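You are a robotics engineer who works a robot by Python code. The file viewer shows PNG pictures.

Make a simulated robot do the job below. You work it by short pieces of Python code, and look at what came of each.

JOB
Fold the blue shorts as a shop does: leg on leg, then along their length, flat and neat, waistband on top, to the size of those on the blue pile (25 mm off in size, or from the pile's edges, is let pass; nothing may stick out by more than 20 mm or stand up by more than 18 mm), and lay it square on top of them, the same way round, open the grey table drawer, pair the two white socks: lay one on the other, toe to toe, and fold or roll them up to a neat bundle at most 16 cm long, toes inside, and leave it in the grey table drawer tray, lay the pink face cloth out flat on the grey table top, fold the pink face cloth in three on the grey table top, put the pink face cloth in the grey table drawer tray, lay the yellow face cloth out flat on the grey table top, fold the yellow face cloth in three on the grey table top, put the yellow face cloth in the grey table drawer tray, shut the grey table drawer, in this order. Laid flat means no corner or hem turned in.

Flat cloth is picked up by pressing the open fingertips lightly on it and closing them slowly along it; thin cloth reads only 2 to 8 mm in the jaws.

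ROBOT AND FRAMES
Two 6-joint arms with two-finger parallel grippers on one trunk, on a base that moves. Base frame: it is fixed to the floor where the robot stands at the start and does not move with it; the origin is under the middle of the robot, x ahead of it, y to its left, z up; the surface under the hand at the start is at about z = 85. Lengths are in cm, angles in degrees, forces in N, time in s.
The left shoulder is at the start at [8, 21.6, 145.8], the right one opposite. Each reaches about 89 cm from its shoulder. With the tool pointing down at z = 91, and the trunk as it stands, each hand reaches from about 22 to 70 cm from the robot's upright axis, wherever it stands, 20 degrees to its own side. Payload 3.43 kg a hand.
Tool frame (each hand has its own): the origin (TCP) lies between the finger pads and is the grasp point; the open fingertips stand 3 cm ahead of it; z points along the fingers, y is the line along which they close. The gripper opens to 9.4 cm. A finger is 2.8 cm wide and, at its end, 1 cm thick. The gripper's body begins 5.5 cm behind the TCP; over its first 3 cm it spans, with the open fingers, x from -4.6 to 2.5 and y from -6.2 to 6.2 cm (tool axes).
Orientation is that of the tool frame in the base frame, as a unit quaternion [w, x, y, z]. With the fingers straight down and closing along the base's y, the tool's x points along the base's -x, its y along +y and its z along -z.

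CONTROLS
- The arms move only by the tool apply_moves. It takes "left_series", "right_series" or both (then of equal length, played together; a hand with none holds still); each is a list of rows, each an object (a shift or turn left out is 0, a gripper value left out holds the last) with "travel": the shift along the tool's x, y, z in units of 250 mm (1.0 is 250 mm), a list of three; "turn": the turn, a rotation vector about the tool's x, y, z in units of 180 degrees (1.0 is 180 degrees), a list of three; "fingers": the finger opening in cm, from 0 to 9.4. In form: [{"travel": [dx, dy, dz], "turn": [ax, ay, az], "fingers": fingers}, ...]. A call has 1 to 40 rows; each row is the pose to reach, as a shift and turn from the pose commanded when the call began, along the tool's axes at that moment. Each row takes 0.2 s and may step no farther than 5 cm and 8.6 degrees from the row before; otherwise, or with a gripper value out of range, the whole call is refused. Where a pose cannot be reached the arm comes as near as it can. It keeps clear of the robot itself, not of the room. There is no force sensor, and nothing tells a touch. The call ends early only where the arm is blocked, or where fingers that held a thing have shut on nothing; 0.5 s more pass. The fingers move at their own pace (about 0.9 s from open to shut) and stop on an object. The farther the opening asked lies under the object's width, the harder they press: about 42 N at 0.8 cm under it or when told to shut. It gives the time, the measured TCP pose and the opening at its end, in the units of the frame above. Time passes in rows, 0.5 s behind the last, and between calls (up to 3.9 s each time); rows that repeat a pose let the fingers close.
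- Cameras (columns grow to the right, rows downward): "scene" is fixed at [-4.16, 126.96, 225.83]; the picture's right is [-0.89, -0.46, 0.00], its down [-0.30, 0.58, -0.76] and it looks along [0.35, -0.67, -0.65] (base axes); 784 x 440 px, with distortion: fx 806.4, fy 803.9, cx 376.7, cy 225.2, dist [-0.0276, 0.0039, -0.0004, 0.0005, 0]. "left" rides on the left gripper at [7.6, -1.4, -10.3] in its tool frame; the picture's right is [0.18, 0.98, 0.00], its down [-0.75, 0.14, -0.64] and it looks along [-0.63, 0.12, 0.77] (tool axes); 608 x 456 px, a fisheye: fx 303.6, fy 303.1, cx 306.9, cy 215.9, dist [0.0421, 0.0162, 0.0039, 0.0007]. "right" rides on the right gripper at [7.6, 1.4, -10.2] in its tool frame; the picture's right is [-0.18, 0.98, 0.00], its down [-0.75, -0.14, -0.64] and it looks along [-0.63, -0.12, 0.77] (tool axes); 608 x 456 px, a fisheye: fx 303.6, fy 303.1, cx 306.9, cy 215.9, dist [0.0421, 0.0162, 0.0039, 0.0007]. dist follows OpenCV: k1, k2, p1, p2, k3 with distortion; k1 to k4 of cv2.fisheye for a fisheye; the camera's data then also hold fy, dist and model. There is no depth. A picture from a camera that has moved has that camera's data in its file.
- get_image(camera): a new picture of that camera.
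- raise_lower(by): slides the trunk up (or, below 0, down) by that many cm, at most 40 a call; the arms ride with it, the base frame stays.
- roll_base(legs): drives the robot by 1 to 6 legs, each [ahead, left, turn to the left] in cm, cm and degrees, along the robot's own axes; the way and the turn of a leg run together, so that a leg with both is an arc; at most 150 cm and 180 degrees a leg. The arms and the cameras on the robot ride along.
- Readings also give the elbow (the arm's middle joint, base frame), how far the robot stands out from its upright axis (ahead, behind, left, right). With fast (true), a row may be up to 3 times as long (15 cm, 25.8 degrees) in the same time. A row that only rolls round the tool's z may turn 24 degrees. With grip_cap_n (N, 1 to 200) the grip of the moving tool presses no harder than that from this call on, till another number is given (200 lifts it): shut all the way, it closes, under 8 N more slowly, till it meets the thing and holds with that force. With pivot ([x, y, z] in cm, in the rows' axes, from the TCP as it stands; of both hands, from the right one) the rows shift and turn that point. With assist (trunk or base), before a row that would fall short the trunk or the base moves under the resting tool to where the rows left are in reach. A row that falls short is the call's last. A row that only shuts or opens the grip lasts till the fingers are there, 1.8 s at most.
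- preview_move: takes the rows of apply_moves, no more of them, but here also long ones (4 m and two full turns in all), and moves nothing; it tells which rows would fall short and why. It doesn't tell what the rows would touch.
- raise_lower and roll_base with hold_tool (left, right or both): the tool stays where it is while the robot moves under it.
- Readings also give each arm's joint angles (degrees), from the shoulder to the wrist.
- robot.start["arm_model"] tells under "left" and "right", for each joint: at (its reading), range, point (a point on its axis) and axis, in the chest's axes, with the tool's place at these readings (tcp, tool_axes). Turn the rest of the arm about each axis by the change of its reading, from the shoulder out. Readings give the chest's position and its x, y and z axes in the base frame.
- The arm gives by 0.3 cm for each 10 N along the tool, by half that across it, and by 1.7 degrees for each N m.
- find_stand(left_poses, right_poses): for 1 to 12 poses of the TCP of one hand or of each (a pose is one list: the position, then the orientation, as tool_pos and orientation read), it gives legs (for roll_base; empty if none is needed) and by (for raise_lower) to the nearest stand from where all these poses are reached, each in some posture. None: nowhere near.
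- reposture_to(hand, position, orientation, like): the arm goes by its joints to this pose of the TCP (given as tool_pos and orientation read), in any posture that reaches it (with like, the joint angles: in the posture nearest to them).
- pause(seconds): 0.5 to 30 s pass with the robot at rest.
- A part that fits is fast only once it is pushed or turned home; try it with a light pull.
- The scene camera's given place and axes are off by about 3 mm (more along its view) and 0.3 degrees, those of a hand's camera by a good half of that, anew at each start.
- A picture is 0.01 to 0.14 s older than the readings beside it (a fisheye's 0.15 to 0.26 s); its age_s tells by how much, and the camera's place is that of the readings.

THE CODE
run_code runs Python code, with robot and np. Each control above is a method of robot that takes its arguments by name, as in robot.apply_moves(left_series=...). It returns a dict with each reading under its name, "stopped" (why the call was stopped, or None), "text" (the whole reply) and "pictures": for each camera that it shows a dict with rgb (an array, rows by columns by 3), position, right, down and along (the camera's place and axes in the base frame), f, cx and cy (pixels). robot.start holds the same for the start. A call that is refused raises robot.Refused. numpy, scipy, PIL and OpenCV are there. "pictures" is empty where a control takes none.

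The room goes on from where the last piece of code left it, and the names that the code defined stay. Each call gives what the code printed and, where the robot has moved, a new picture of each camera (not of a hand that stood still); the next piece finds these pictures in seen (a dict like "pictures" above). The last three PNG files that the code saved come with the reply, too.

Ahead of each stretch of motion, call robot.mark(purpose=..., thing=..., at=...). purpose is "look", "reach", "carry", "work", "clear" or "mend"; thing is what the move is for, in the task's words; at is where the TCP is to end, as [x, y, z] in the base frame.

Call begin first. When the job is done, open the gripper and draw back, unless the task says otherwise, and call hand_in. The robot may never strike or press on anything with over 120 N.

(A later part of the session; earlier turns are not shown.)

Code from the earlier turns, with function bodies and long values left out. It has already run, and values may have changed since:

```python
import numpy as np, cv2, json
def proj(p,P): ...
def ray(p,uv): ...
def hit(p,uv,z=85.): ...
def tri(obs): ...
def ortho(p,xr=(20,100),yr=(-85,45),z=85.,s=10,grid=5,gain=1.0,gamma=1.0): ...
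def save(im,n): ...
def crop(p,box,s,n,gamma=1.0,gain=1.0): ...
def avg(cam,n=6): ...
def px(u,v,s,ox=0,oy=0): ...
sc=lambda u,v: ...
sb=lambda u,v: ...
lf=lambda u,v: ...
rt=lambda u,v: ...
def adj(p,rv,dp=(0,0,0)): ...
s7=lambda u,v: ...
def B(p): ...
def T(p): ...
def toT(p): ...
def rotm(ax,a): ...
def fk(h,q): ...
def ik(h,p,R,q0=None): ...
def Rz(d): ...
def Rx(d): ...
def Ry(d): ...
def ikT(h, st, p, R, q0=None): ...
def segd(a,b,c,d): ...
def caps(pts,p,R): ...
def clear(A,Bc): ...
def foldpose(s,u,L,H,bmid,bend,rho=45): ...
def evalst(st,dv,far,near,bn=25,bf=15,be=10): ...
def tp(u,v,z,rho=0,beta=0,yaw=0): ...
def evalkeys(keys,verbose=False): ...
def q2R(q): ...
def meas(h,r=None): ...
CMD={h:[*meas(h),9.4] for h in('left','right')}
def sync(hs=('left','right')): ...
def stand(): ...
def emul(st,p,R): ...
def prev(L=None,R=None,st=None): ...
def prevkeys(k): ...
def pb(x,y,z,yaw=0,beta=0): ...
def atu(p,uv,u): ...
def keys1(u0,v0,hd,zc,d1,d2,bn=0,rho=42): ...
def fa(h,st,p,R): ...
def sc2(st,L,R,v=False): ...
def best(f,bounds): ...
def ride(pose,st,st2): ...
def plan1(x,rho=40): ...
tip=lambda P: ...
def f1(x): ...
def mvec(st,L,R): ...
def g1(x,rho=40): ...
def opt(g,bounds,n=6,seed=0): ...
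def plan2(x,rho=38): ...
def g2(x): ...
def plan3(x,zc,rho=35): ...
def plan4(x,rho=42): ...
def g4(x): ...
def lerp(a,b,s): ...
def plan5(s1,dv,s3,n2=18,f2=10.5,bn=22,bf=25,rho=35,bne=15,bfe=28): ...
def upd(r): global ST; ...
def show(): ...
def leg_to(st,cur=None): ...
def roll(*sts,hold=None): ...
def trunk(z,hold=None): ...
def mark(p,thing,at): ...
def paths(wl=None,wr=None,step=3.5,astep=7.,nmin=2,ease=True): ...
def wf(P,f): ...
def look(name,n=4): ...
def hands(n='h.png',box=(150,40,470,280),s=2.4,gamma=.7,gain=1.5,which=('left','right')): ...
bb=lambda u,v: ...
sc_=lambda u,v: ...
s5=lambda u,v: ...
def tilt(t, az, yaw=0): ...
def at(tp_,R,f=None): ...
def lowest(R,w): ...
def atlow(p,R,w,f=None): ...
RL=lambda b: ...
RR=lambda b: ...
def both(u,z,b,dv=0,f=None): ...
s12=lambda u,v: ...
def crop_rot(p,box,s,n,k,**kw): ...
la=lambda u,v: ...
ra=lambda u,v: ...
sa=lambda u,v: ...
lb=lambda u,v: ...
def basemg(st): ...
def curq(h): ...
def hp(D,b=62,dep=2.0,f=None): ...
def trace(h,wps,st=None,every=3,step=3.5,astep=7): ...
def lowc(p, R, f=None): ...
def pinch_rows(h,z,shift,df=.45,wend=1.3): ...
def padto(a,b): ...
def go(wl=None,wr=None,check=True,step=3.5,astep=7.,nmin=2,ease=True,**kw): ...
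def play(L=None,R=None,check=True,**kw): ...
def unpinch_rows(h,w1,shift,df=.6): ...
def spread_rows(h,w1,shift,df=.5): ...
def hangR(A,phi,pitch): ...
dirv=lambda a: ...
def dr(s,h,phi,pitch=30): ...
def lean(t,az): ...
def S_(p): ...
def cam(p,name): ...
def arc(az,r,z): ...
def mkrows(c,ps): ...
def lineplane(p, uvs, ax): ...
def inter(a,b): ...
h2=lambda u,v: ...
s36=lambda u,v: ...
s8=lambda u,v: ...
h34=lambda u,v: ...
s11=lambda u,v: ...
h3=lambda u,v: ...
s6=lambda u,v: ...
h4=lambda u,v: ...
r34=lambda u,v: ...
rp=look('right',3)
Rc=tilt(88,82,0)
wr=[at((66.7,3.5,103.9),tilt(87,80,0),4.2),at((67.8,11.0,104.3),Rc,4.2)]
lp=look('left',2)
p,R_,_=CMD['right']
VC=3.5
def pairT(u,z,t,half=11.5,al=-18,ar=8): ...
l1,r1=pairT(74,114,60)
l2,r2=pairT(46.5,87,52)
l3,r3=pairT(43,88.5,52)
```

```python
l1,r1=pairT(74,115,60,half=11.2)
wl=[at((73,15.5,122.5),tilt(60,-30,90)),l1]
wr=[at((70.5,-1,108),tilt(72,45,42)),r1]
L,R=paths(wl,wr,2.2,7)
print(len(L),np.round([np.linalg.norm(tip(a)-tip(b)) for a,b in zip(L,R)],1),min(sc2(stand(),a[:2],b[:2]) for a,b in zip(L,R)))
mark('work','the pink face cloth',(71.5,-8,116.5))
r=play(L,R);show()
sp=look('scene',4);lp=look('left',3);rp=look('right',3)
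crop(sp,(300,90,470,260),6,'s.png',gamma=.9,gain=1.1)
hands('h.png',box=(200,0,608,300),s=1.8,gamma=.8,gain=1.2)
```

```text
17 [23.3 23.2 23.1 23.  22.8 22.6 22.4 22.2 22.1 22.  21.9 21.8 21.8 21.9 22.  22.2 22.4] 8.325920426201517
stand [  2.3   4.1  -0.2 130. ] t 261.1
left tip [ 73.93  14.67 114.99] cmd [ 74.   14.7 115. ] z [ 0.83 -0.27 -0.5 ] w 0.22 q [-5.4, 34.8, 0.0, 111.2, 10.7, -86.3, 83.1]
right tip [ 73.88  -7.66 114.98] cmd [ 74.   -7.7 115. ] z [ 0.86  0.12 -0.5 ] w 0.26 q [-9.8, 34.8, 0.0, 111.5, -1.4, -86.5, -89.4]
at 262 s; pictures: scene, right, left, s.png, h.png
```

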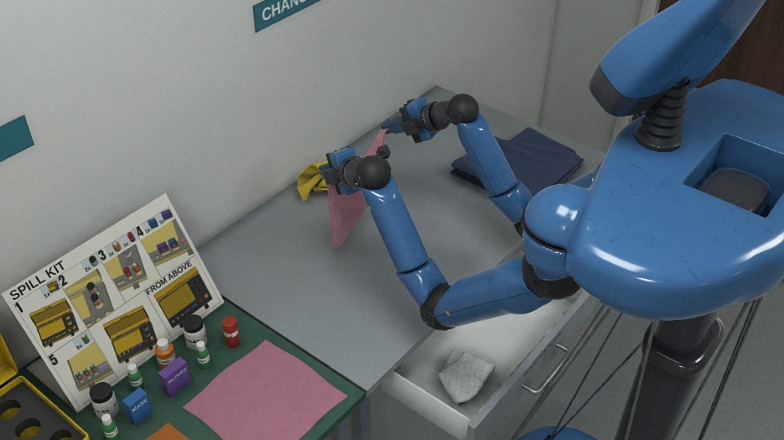

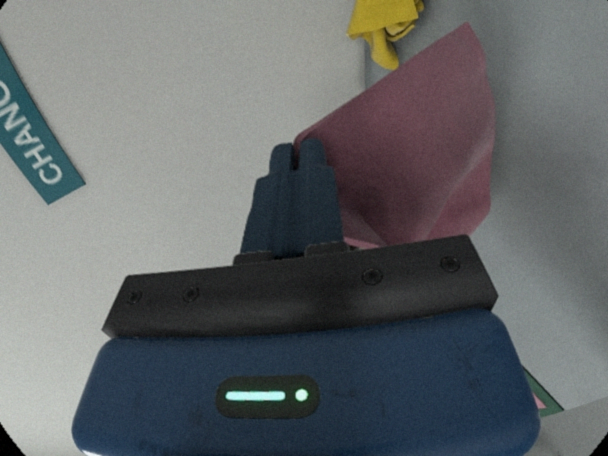

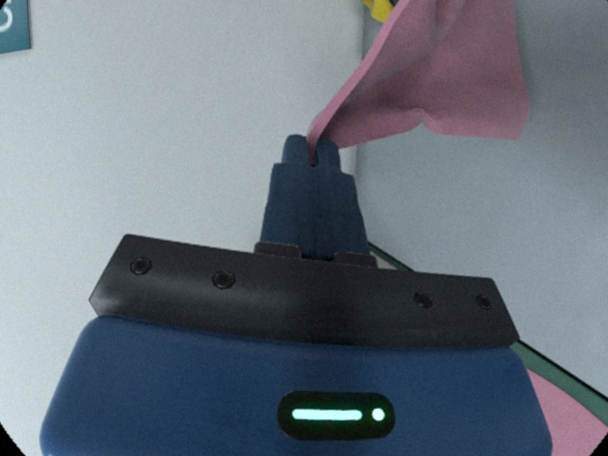

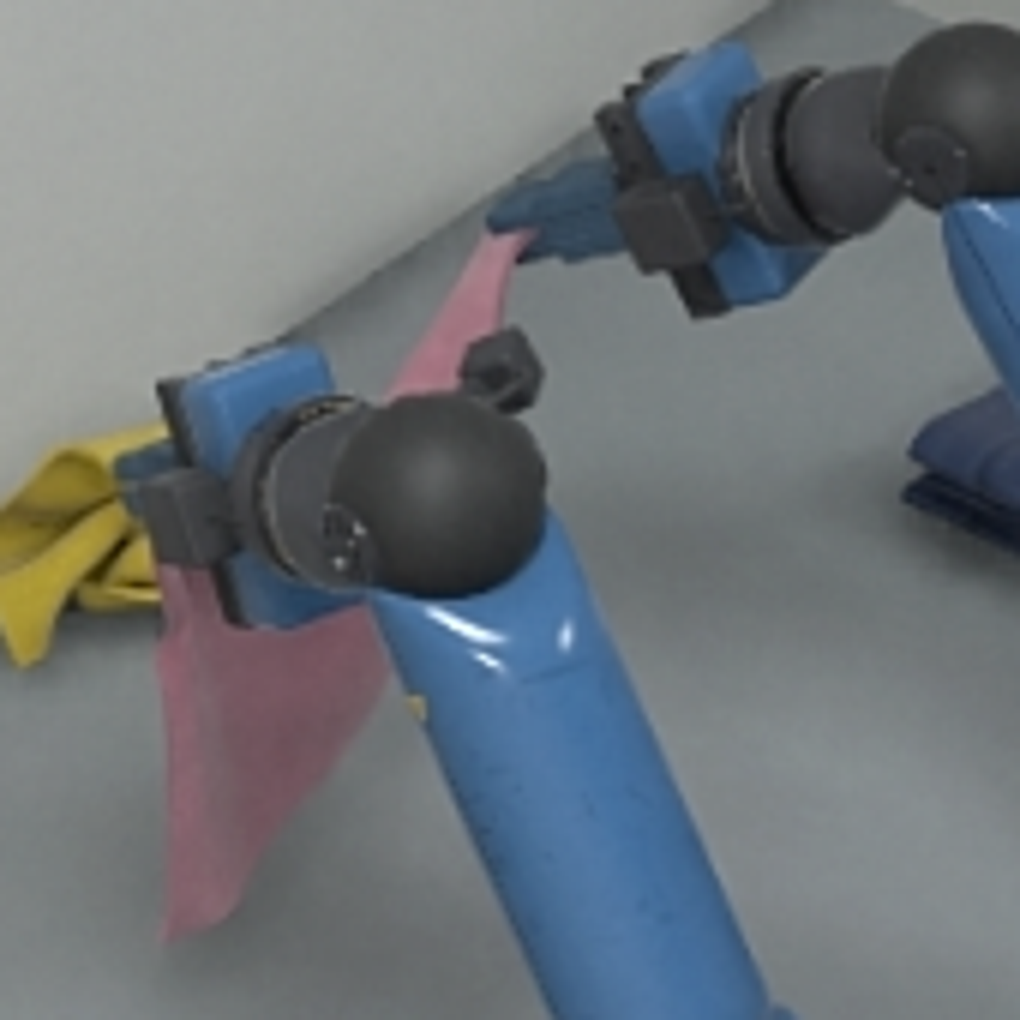

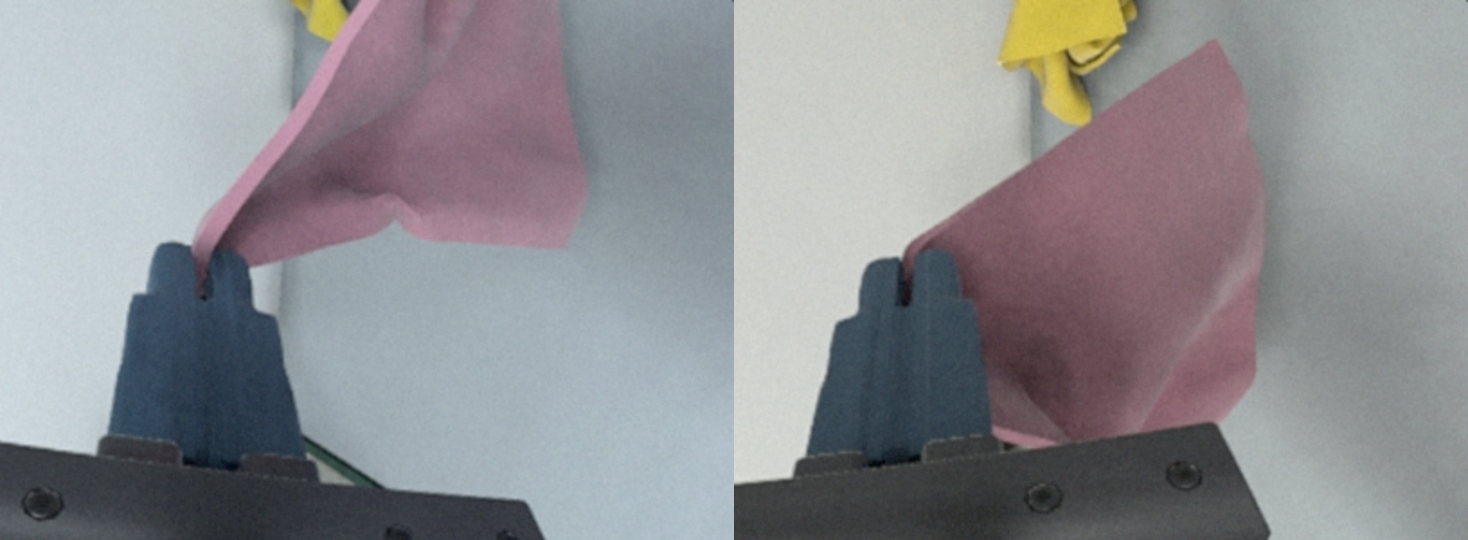

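```python
h18=lambda u,v:px(u,v,1.8,200,0)
lp=look('left',2);rp=look('right',2)
print('A',tri([(sp,px(165,942,6,300,90)),(lp,h18(568,247))]))
print('kink',tri([(sp,px(165,650,6,300,90)),(lp,h18(398,215))]))
print('bend',tri([(rp,h18(1255-734,375)),(lp,h18(588,185))]))
for z in(88,89,90,91,92): print(z,hit(rp,h18(481,40),z).round(1))
```

```text
A (array([74.34, 14.04, 89.6 ]), [array([2., 1.]), array([-5.3,  1. ])])
kink (array([ 75.57,  12.65, 104.2 ]), [array([-0.2, -0.1]), array([0.5, 0. ])])
bend (array([73.2 , 10.08, 90.2 ]), [array([1.5, 0.6]), array([-2.1, -0.3])])
88 [ 83.4 -10.   88. ]
89 [ 82.8 -10.2  89. ]
90 [ 82.2 -10.4  90. ]
91 [ 81.5 -10.7  91. ]
92 [ 80.9 -10.9  92. ]
at 264 s; pictures: none, as the robot has not moved
```

```python
ws=[pairT(*a) for a in((73.3,111,60,11.5),(69.8,108.2,60,11.6),(64,103,60,11.6),(57,95.5,58,11.6),(51,89.8,55,11.6),(46.6,86.9,52,11.6))]
L,R=paths([w[0] for w in ws],[w[1] for w in ws],2.1,6);print(len(L))
mark('work','the pink face cloth',(44.3,-8.4,88.7))
r=play(L,R);show()
sp=look('scene',5)
save(ortho(sp,(38,82),(-18,26),85.4,22,2,gamma=.9),'o.png')
hands('h.png',box=(150,0,608,300),s=1.6,gamma=.8,gain=1.2)
```

```text
22
stand [  2.3   4.1  -0.2 130. ] t 268.5
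left tip [46.56 15.06 86.95] cmd [46.6 15.1 86.9] z [ 0.75 -0.24 -0.61] w 0.22 q [-13.5, -25.3, 0.0, 132.2, 4.0, -54.9, 85.2]
right tip [46.55 -8.12 86.79] cmd [46.6 -8.1 86.9] z [ 0.78  0.11 -0.62] w 0.26 q [-21.3, -24.8, 0.0, 131.8, -12.3, -56.4, -75.2]
at 268 s; pictures: scene, right, left, o.png, h.png
```

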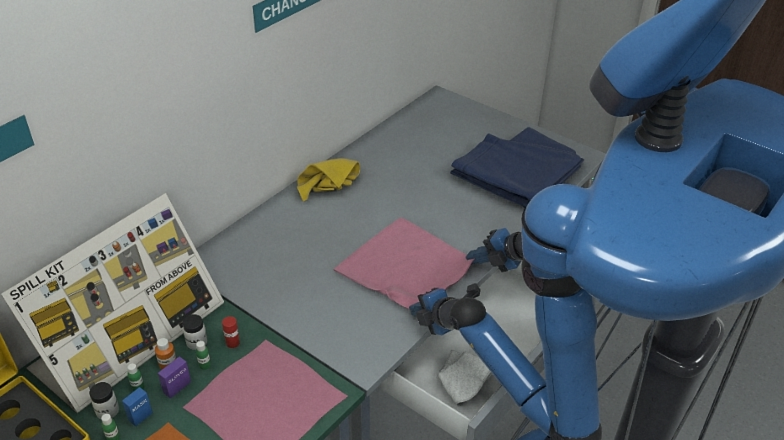

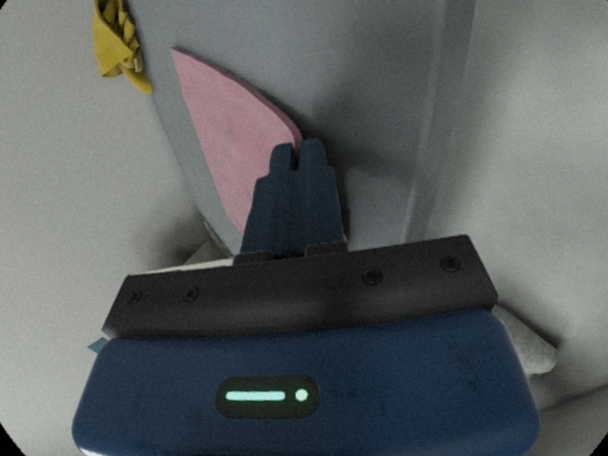

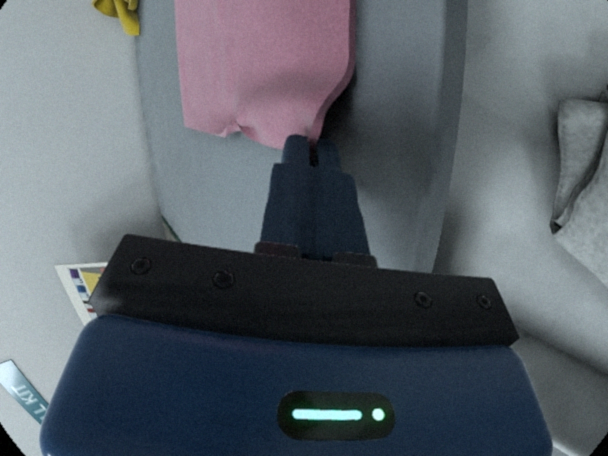

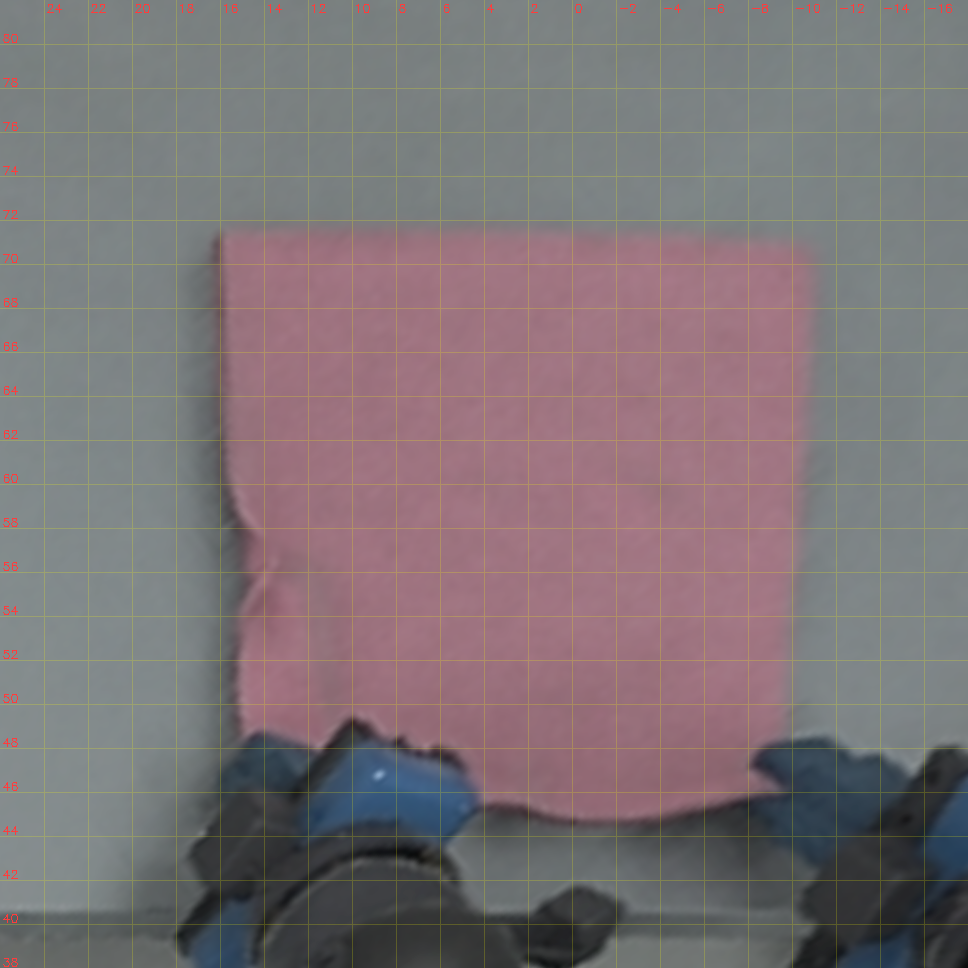

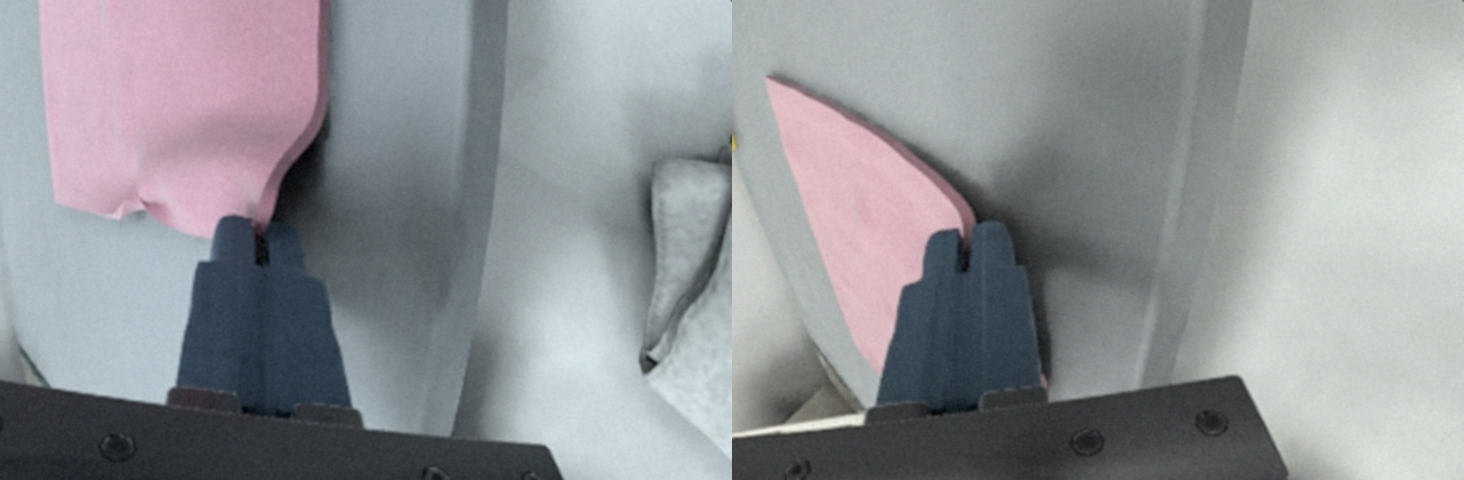

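```python
l0,r0=pairT(46.6,87.0,52,11.6)
L=[wf(l0,1.8),wf(l0,None)];R=[wf(r0,1.8),wf(r0,None)]
for a in((45.6,87.3,52,11.8),(44.3,87.8,51,12.0),(43.2,88.4,50,12.2)):
    l_,r_=pairT(*a);L.append(l_);R.append(r_)
mark('clear','the pink face cloth',(41,-9,98))
r=play(L,R)
r=trunk(138);show()
sp=look('scene',6)
save(ortho(sp,(38,82),(-18,26),85.4,22,2,gamma=.9),'o.png')
hands('h.png',box=(100,0,500,260),s=1.8,gamma=.8,gain=1.2)
```

```text
stand [  2.3   4.1  -0.2 137.9] t 272.0
left tip [43.13 15.67 96.26] cmd [43.13 15.67 96.26] z [ 0.73 -0.24 -0.64] w 1.84 q [-14.3, -29.8, 0.0, 138.7, 3.1, -59.0, 86.4]
right tip [43.16 -8.69 96.22] cmd [43.16 -8.69 96.22] z [ 0.76  0.11 -0.64] w 1.76 q [-23.2, -29.3, 0.0, 138.2, -13.1, -60.3, -73.9]
at 272 s; pictures: scene, right, left, o.png, h.png
```

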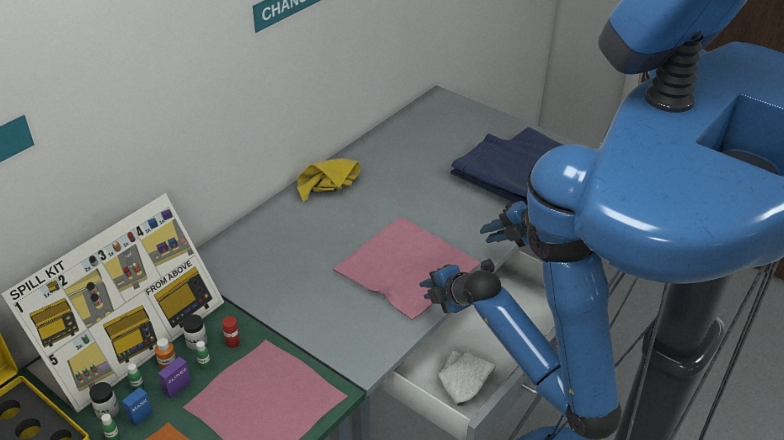

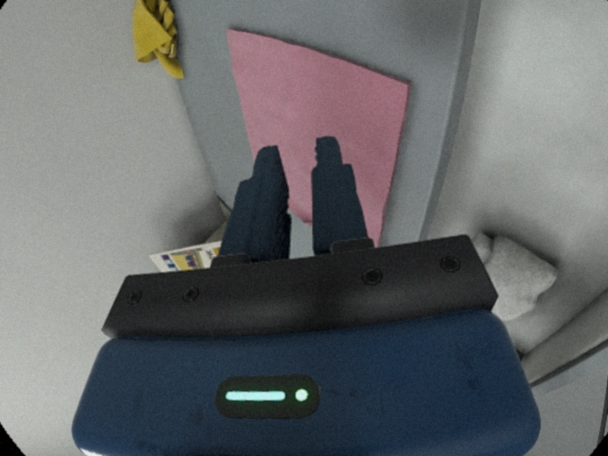

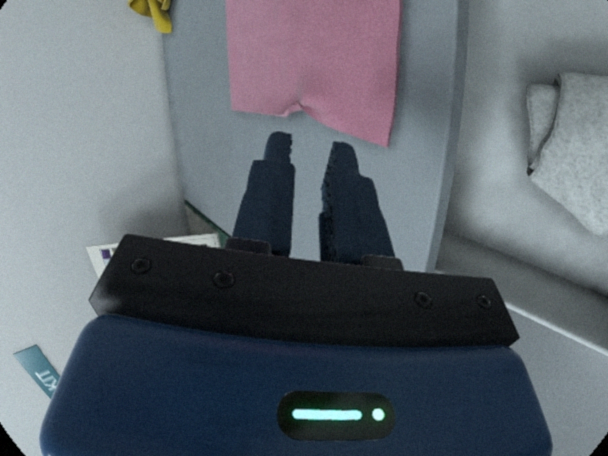

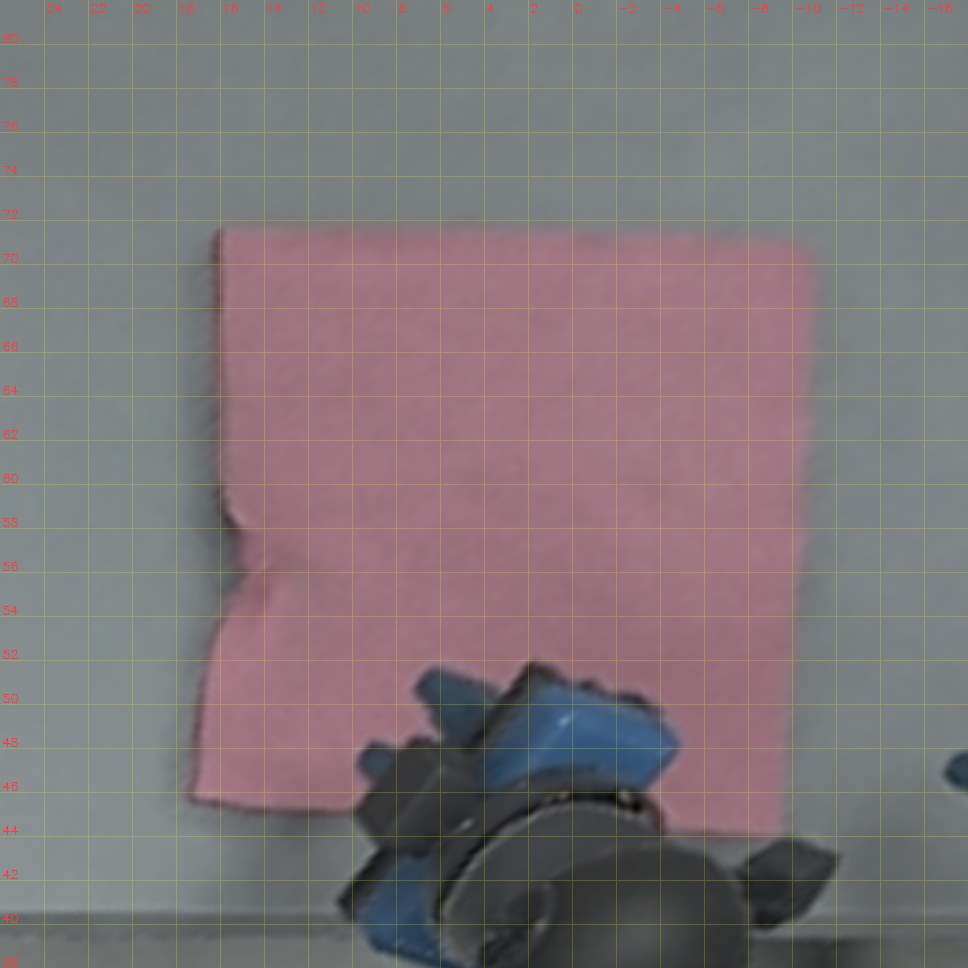

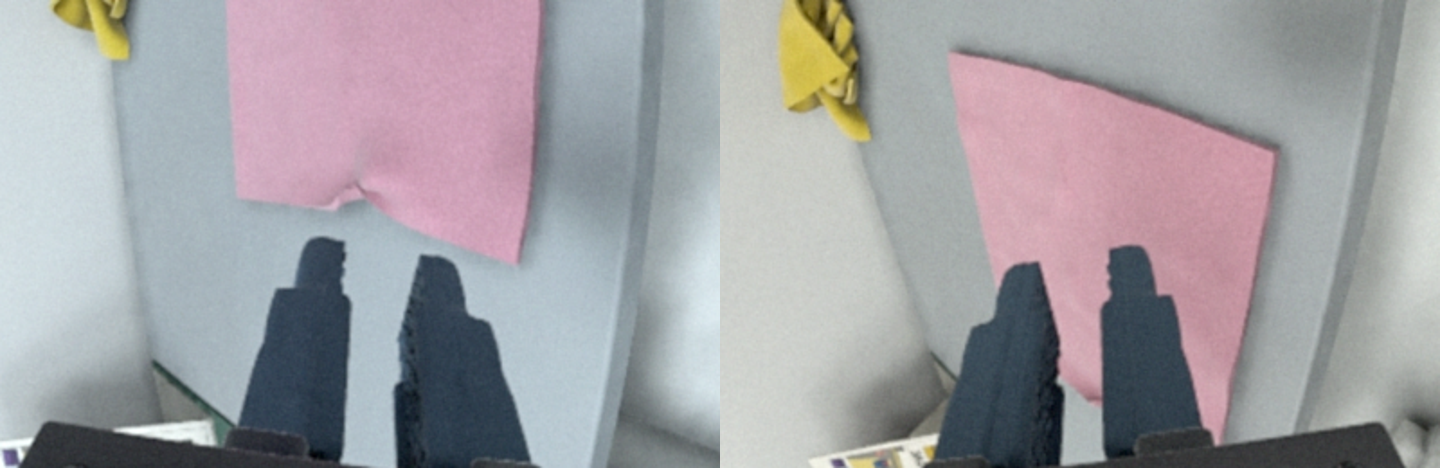

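```python
lp=look('left',12);sp=look('scene',16);rp=look('right',8)
crop(lp,(260,80,340,135),14,'h.png',gamma=1.2,gain=1.5)
crop(sp,(355,272,405,312),22,'s.png',gamma=1.2,gain=1.6)
save(np.hstack([ortho(sp,(48,66),(8,22),85.4,40,1,gamma=1.1,gain=1.4),ortho(lp,(48,66),(8,22),85.4,40,1,gamma=1.1,gain=1.3)]),'o.png')
```

```text
at 272 s; pictures: h.png, s.png, o.png
```

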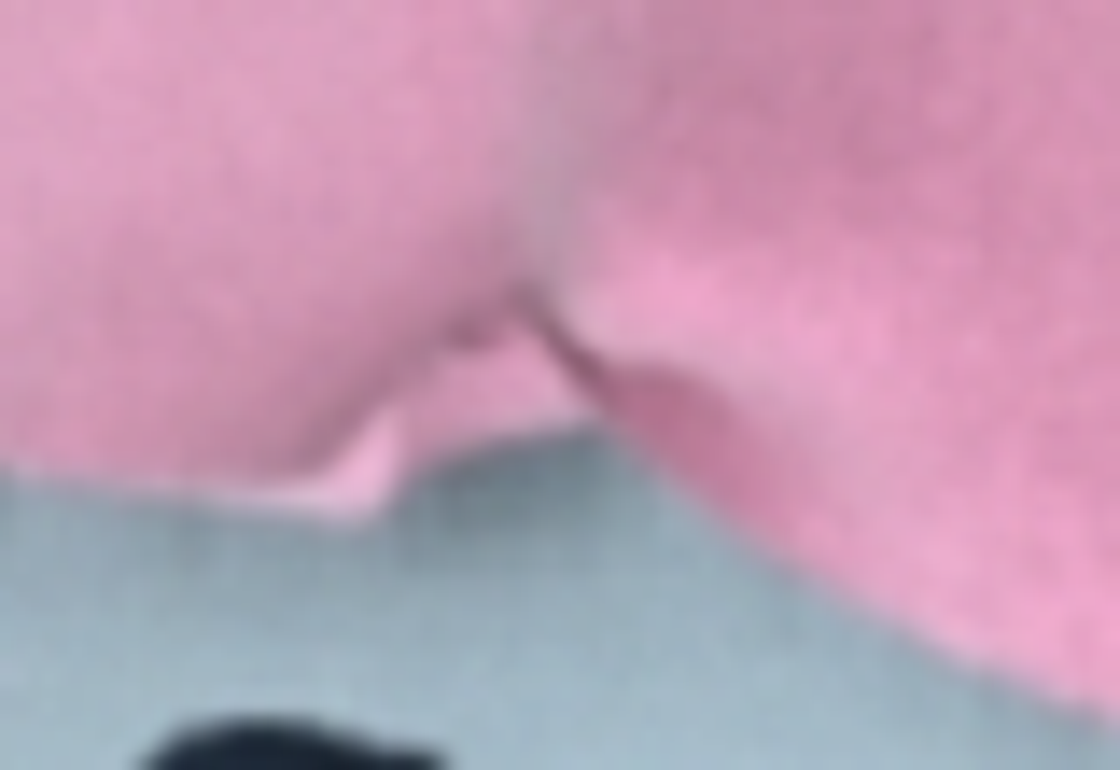

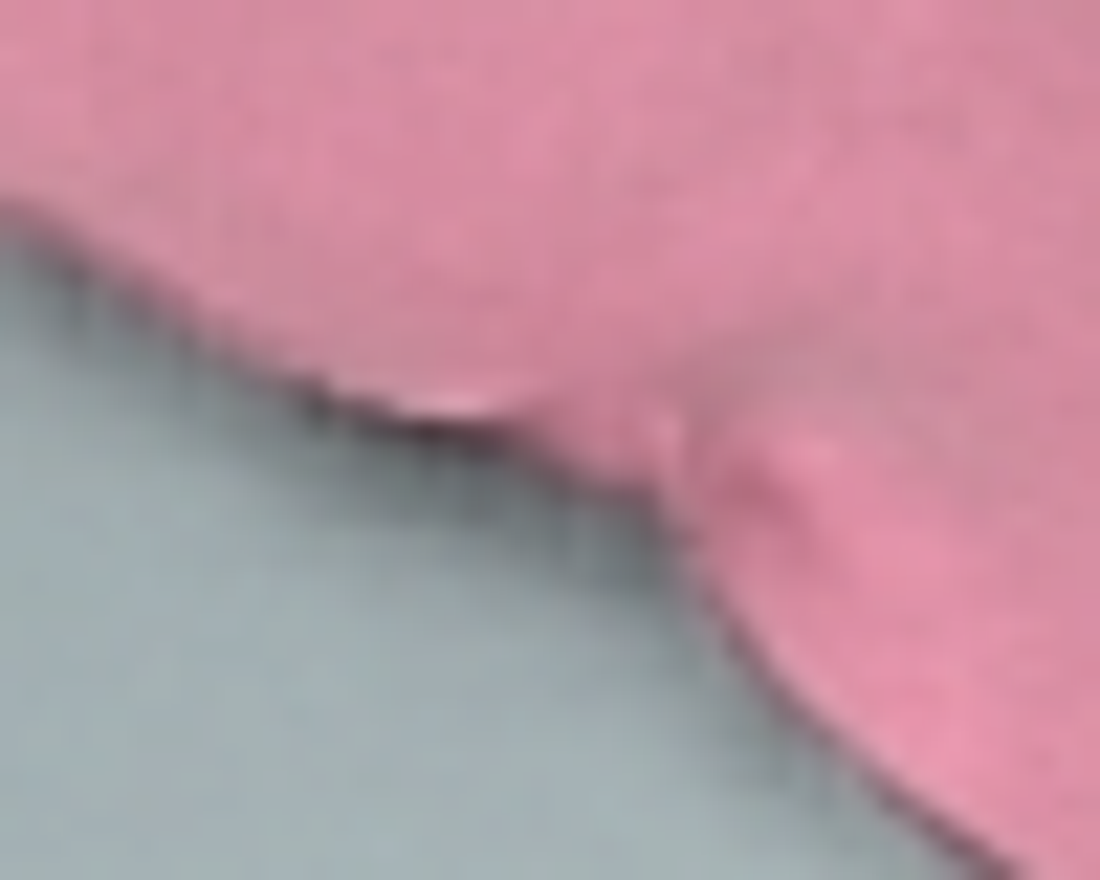

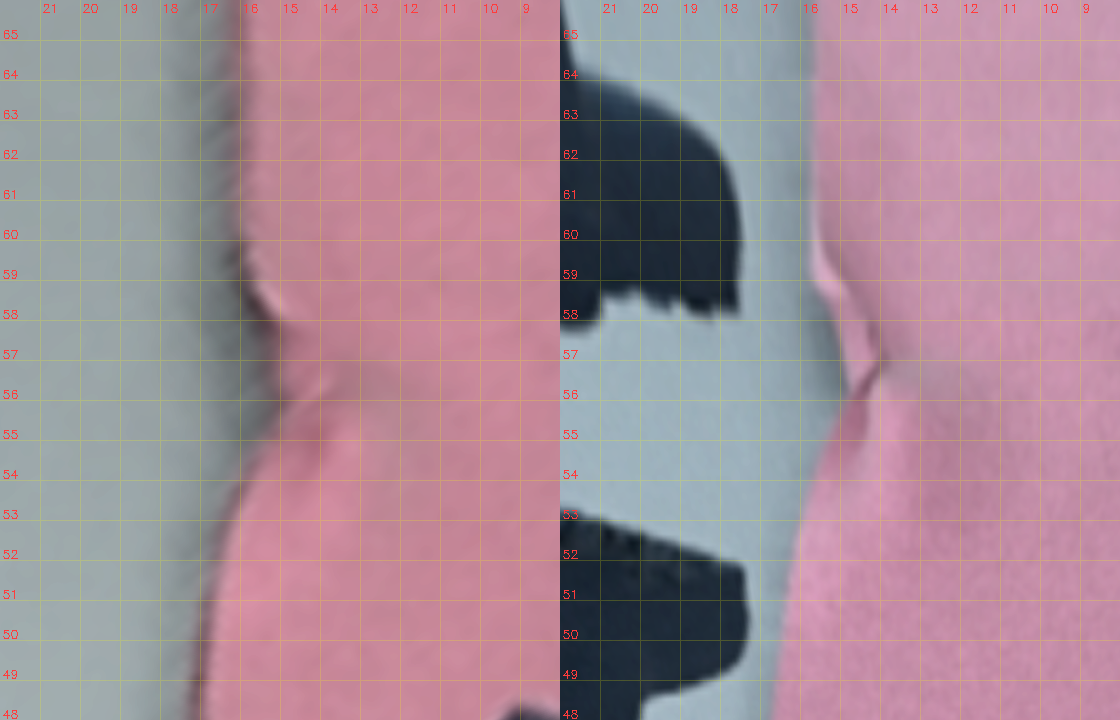

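```python
RV=tilt(0,0,90)
wl=[at((50,15.5,94.5),tilt(26,-14,90),3.4),at((57,14.8,88.6),RV,4.8)]
wr=[at((44.5,-7.5,94),tilt(30,6,90),3.2),at((45.3,-5.8,91),tilt(8,0,90),4.2)]
L,R=paths(wl,wr,2.6,6.5);print(len(L),prev(L,R),min(sc2(stand(),a[:2],b[:2]) for a,b in zip(L,R)))
mark('mend','the pink face cloth',(57,14.8,88.1))
r=play(L,R);show()
lp=look('left',10)
crop(lp,(230,40,400,170),7,'h.png',gamma=1.1,gain=1.4)
save(ortho(lp,(48,66),(8,22),85.4,40,1,gamma=1.1,gain=1.3),'o.png')
```

```text
10 every row is in reach 2.9043485015079824
stand [  2.3   4.1  -0.2 137.9] t 274.7
left tip [56.97 14.75 88.74] cmd [57.  14.8 88.6] z [ 0.  0. -1.] w 4.62 q [-12.5, 21.5, 0.0, 87.1, -0.1, -108.5, 102.8]
right tip [45.23 -5.78 91.08] cmd [45.3 -5.8 91. ] z [ 0.13  0.   -0.99] w 4.26 q [-20.6, 2.0, 0.0, 117.7, -2.7, -112.5, -70.8]
at 275 s; pictures: scene, right, left, h.png, o.png
```

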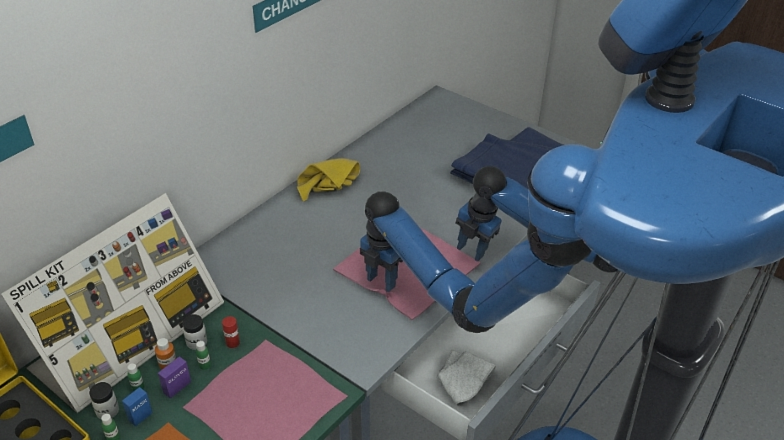

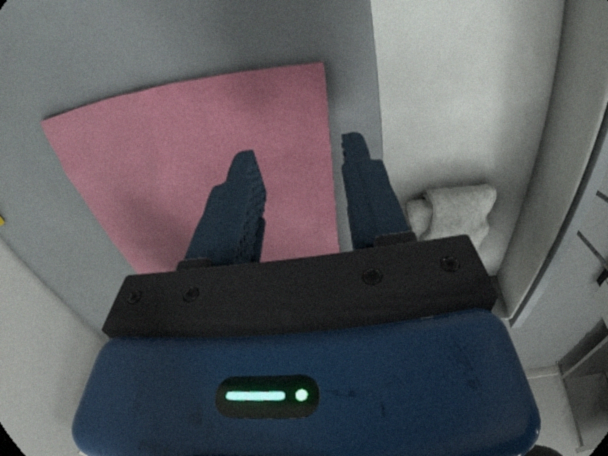

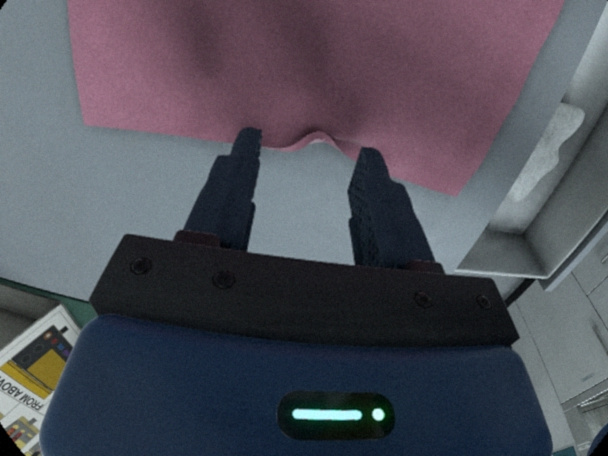

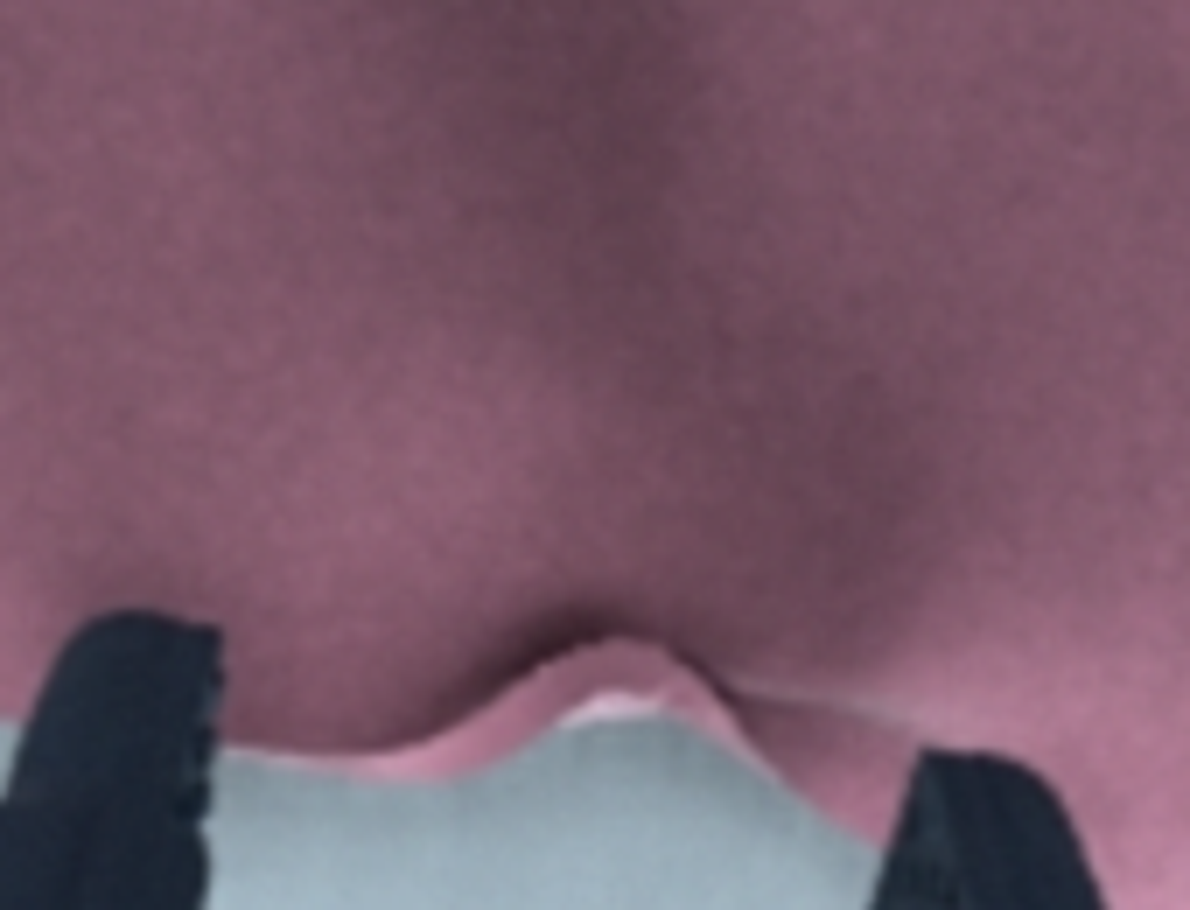

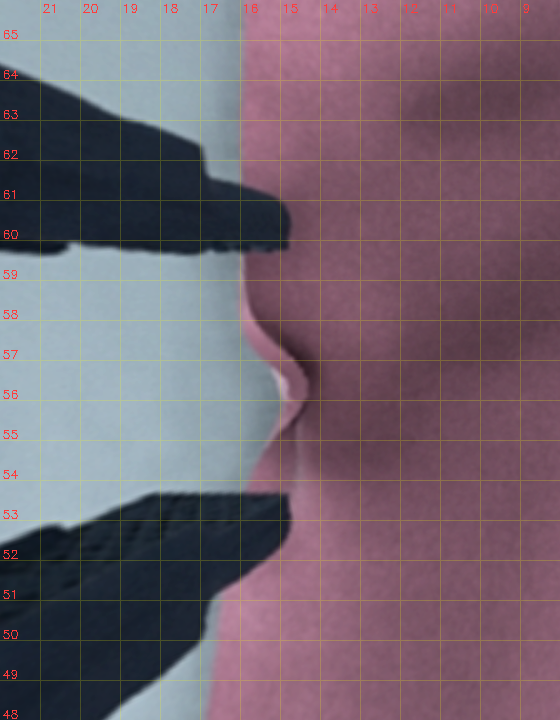

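```python
r=go([at((56.3,14.9,86.4),RV,5.0),at((56.3,14.9,85.05),RV,5.0)],None,step=1.2);show()
r=play(spread_rows('left',7.6,(0,0,0),df=.5));show()
lp=look('left',6)
crop(lp,(170,40,470,220),4,'h.png',gamma=1.0,gain=1.4)
```

```text
stand [  2.3   4.1  -0.2 137.9] t 276.1
left tip [56.37 14.88 85.4 ] cmd [56.3  14.9  85.05] z [ 0.  0. -1.] w 4.98 q [-12.5, 19.5, 0.0, 84.1, 0.0, -103.4, 102.8]
right tip [45.26 -5.8  91.06] cmd [45.3 -5.8 91. ] z [ 0.13  0.   -0.99] w 4.26 q [-20.6, 2.0, 0.0, 117.7, -2.7, -112.4, -70.8]
stand [  2.3   4.1  -0.2 137.9] t 278.7
left tip [56.41 14.89 85.41] cmd [56.3  14.9  85.05] z [ 0. -0. -1.] w 7.44 q [-12.4, 19.5, 0.0, 84.1, 0.1, -103.3, 102.8]
right tip [45.26 -5.8  91.07] cmd [45.3 -5.8 91. ] z [ 0.13  0.   -0.99] w 4.26 q [-20.6, 2.0, 0.0, 117.7, -2.7, -112.4, -70.8]
at 279 s; pictures: scene, left, h.png
```

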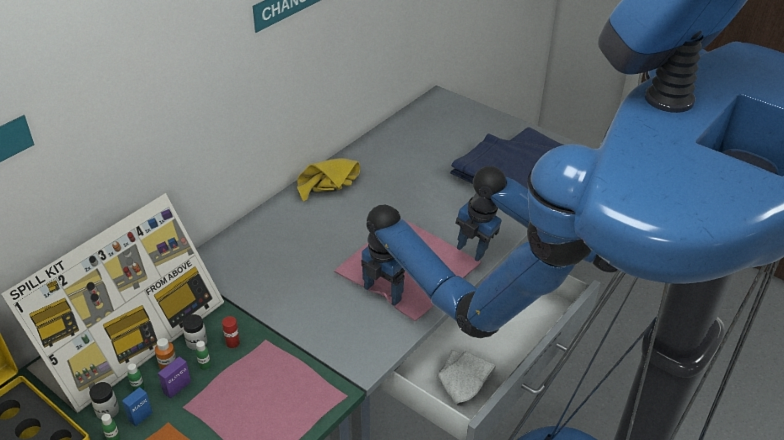

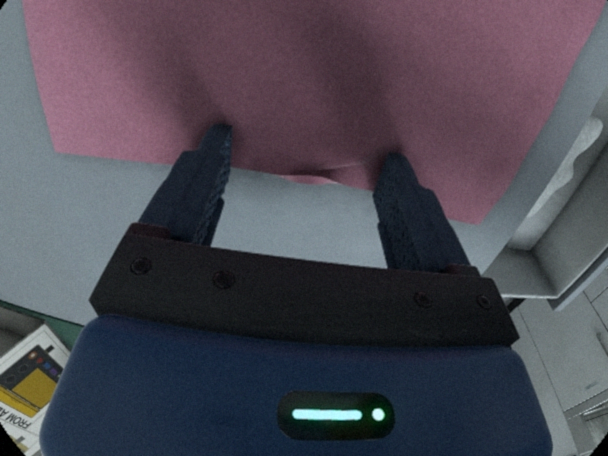

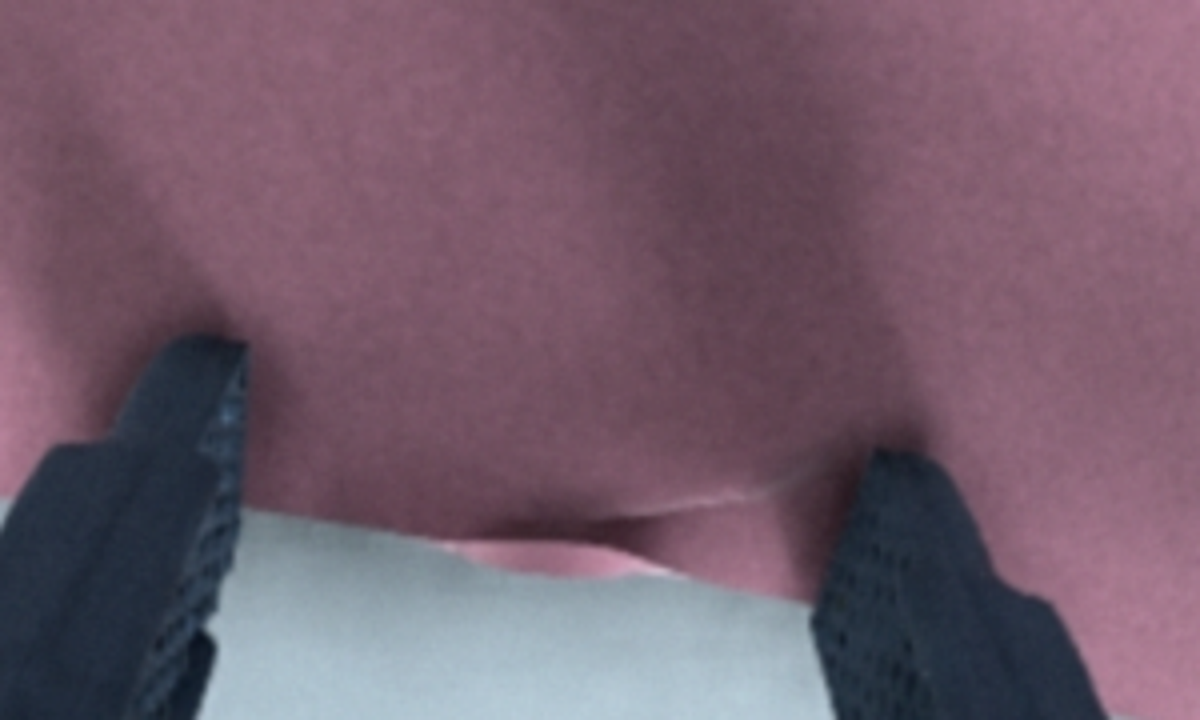

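```python
r=go([at((56.3,14.9,86.6),RV,7.6),at((55.2,14.3,88.2),RV,5.6)],None,step=1.3);show()
lp=look('left',8);sp=look('scene',8)
crop(lp,(210,60,400,180),6,'h.png',gamma=1.0,gain=1.4)
crop(sp,(355,272,405,312),18,'s.png',gamma=1.2,gain=1.6)
save(ortho(lp,(48,66),(8,22),85.4,40,1,gamma=1.1,gain=1.3),'o.png')
```

```text
stand [  2.3   4.1  -0.2 137.9] t 279.8
left tip [55.23 14.28 88.31] cmd [55.2 14.3 88.2] z [ 0. -0. -1.] w 5.6 q [-13.5, 18.7, 0.0, 90.6, 0.1, -109.0, 103.8]
right tip [45.27 -5.8  91.08] cmd [45.3 -5.8 91. ] z [ 0.13  0.   -0.99] w 4.26 q [-20.6, 2.0, 0.0, 117.7, -2.7, -112.5, -70.8]
at 280 s; pictures: scene, left, h.png, s.png, o.png
```

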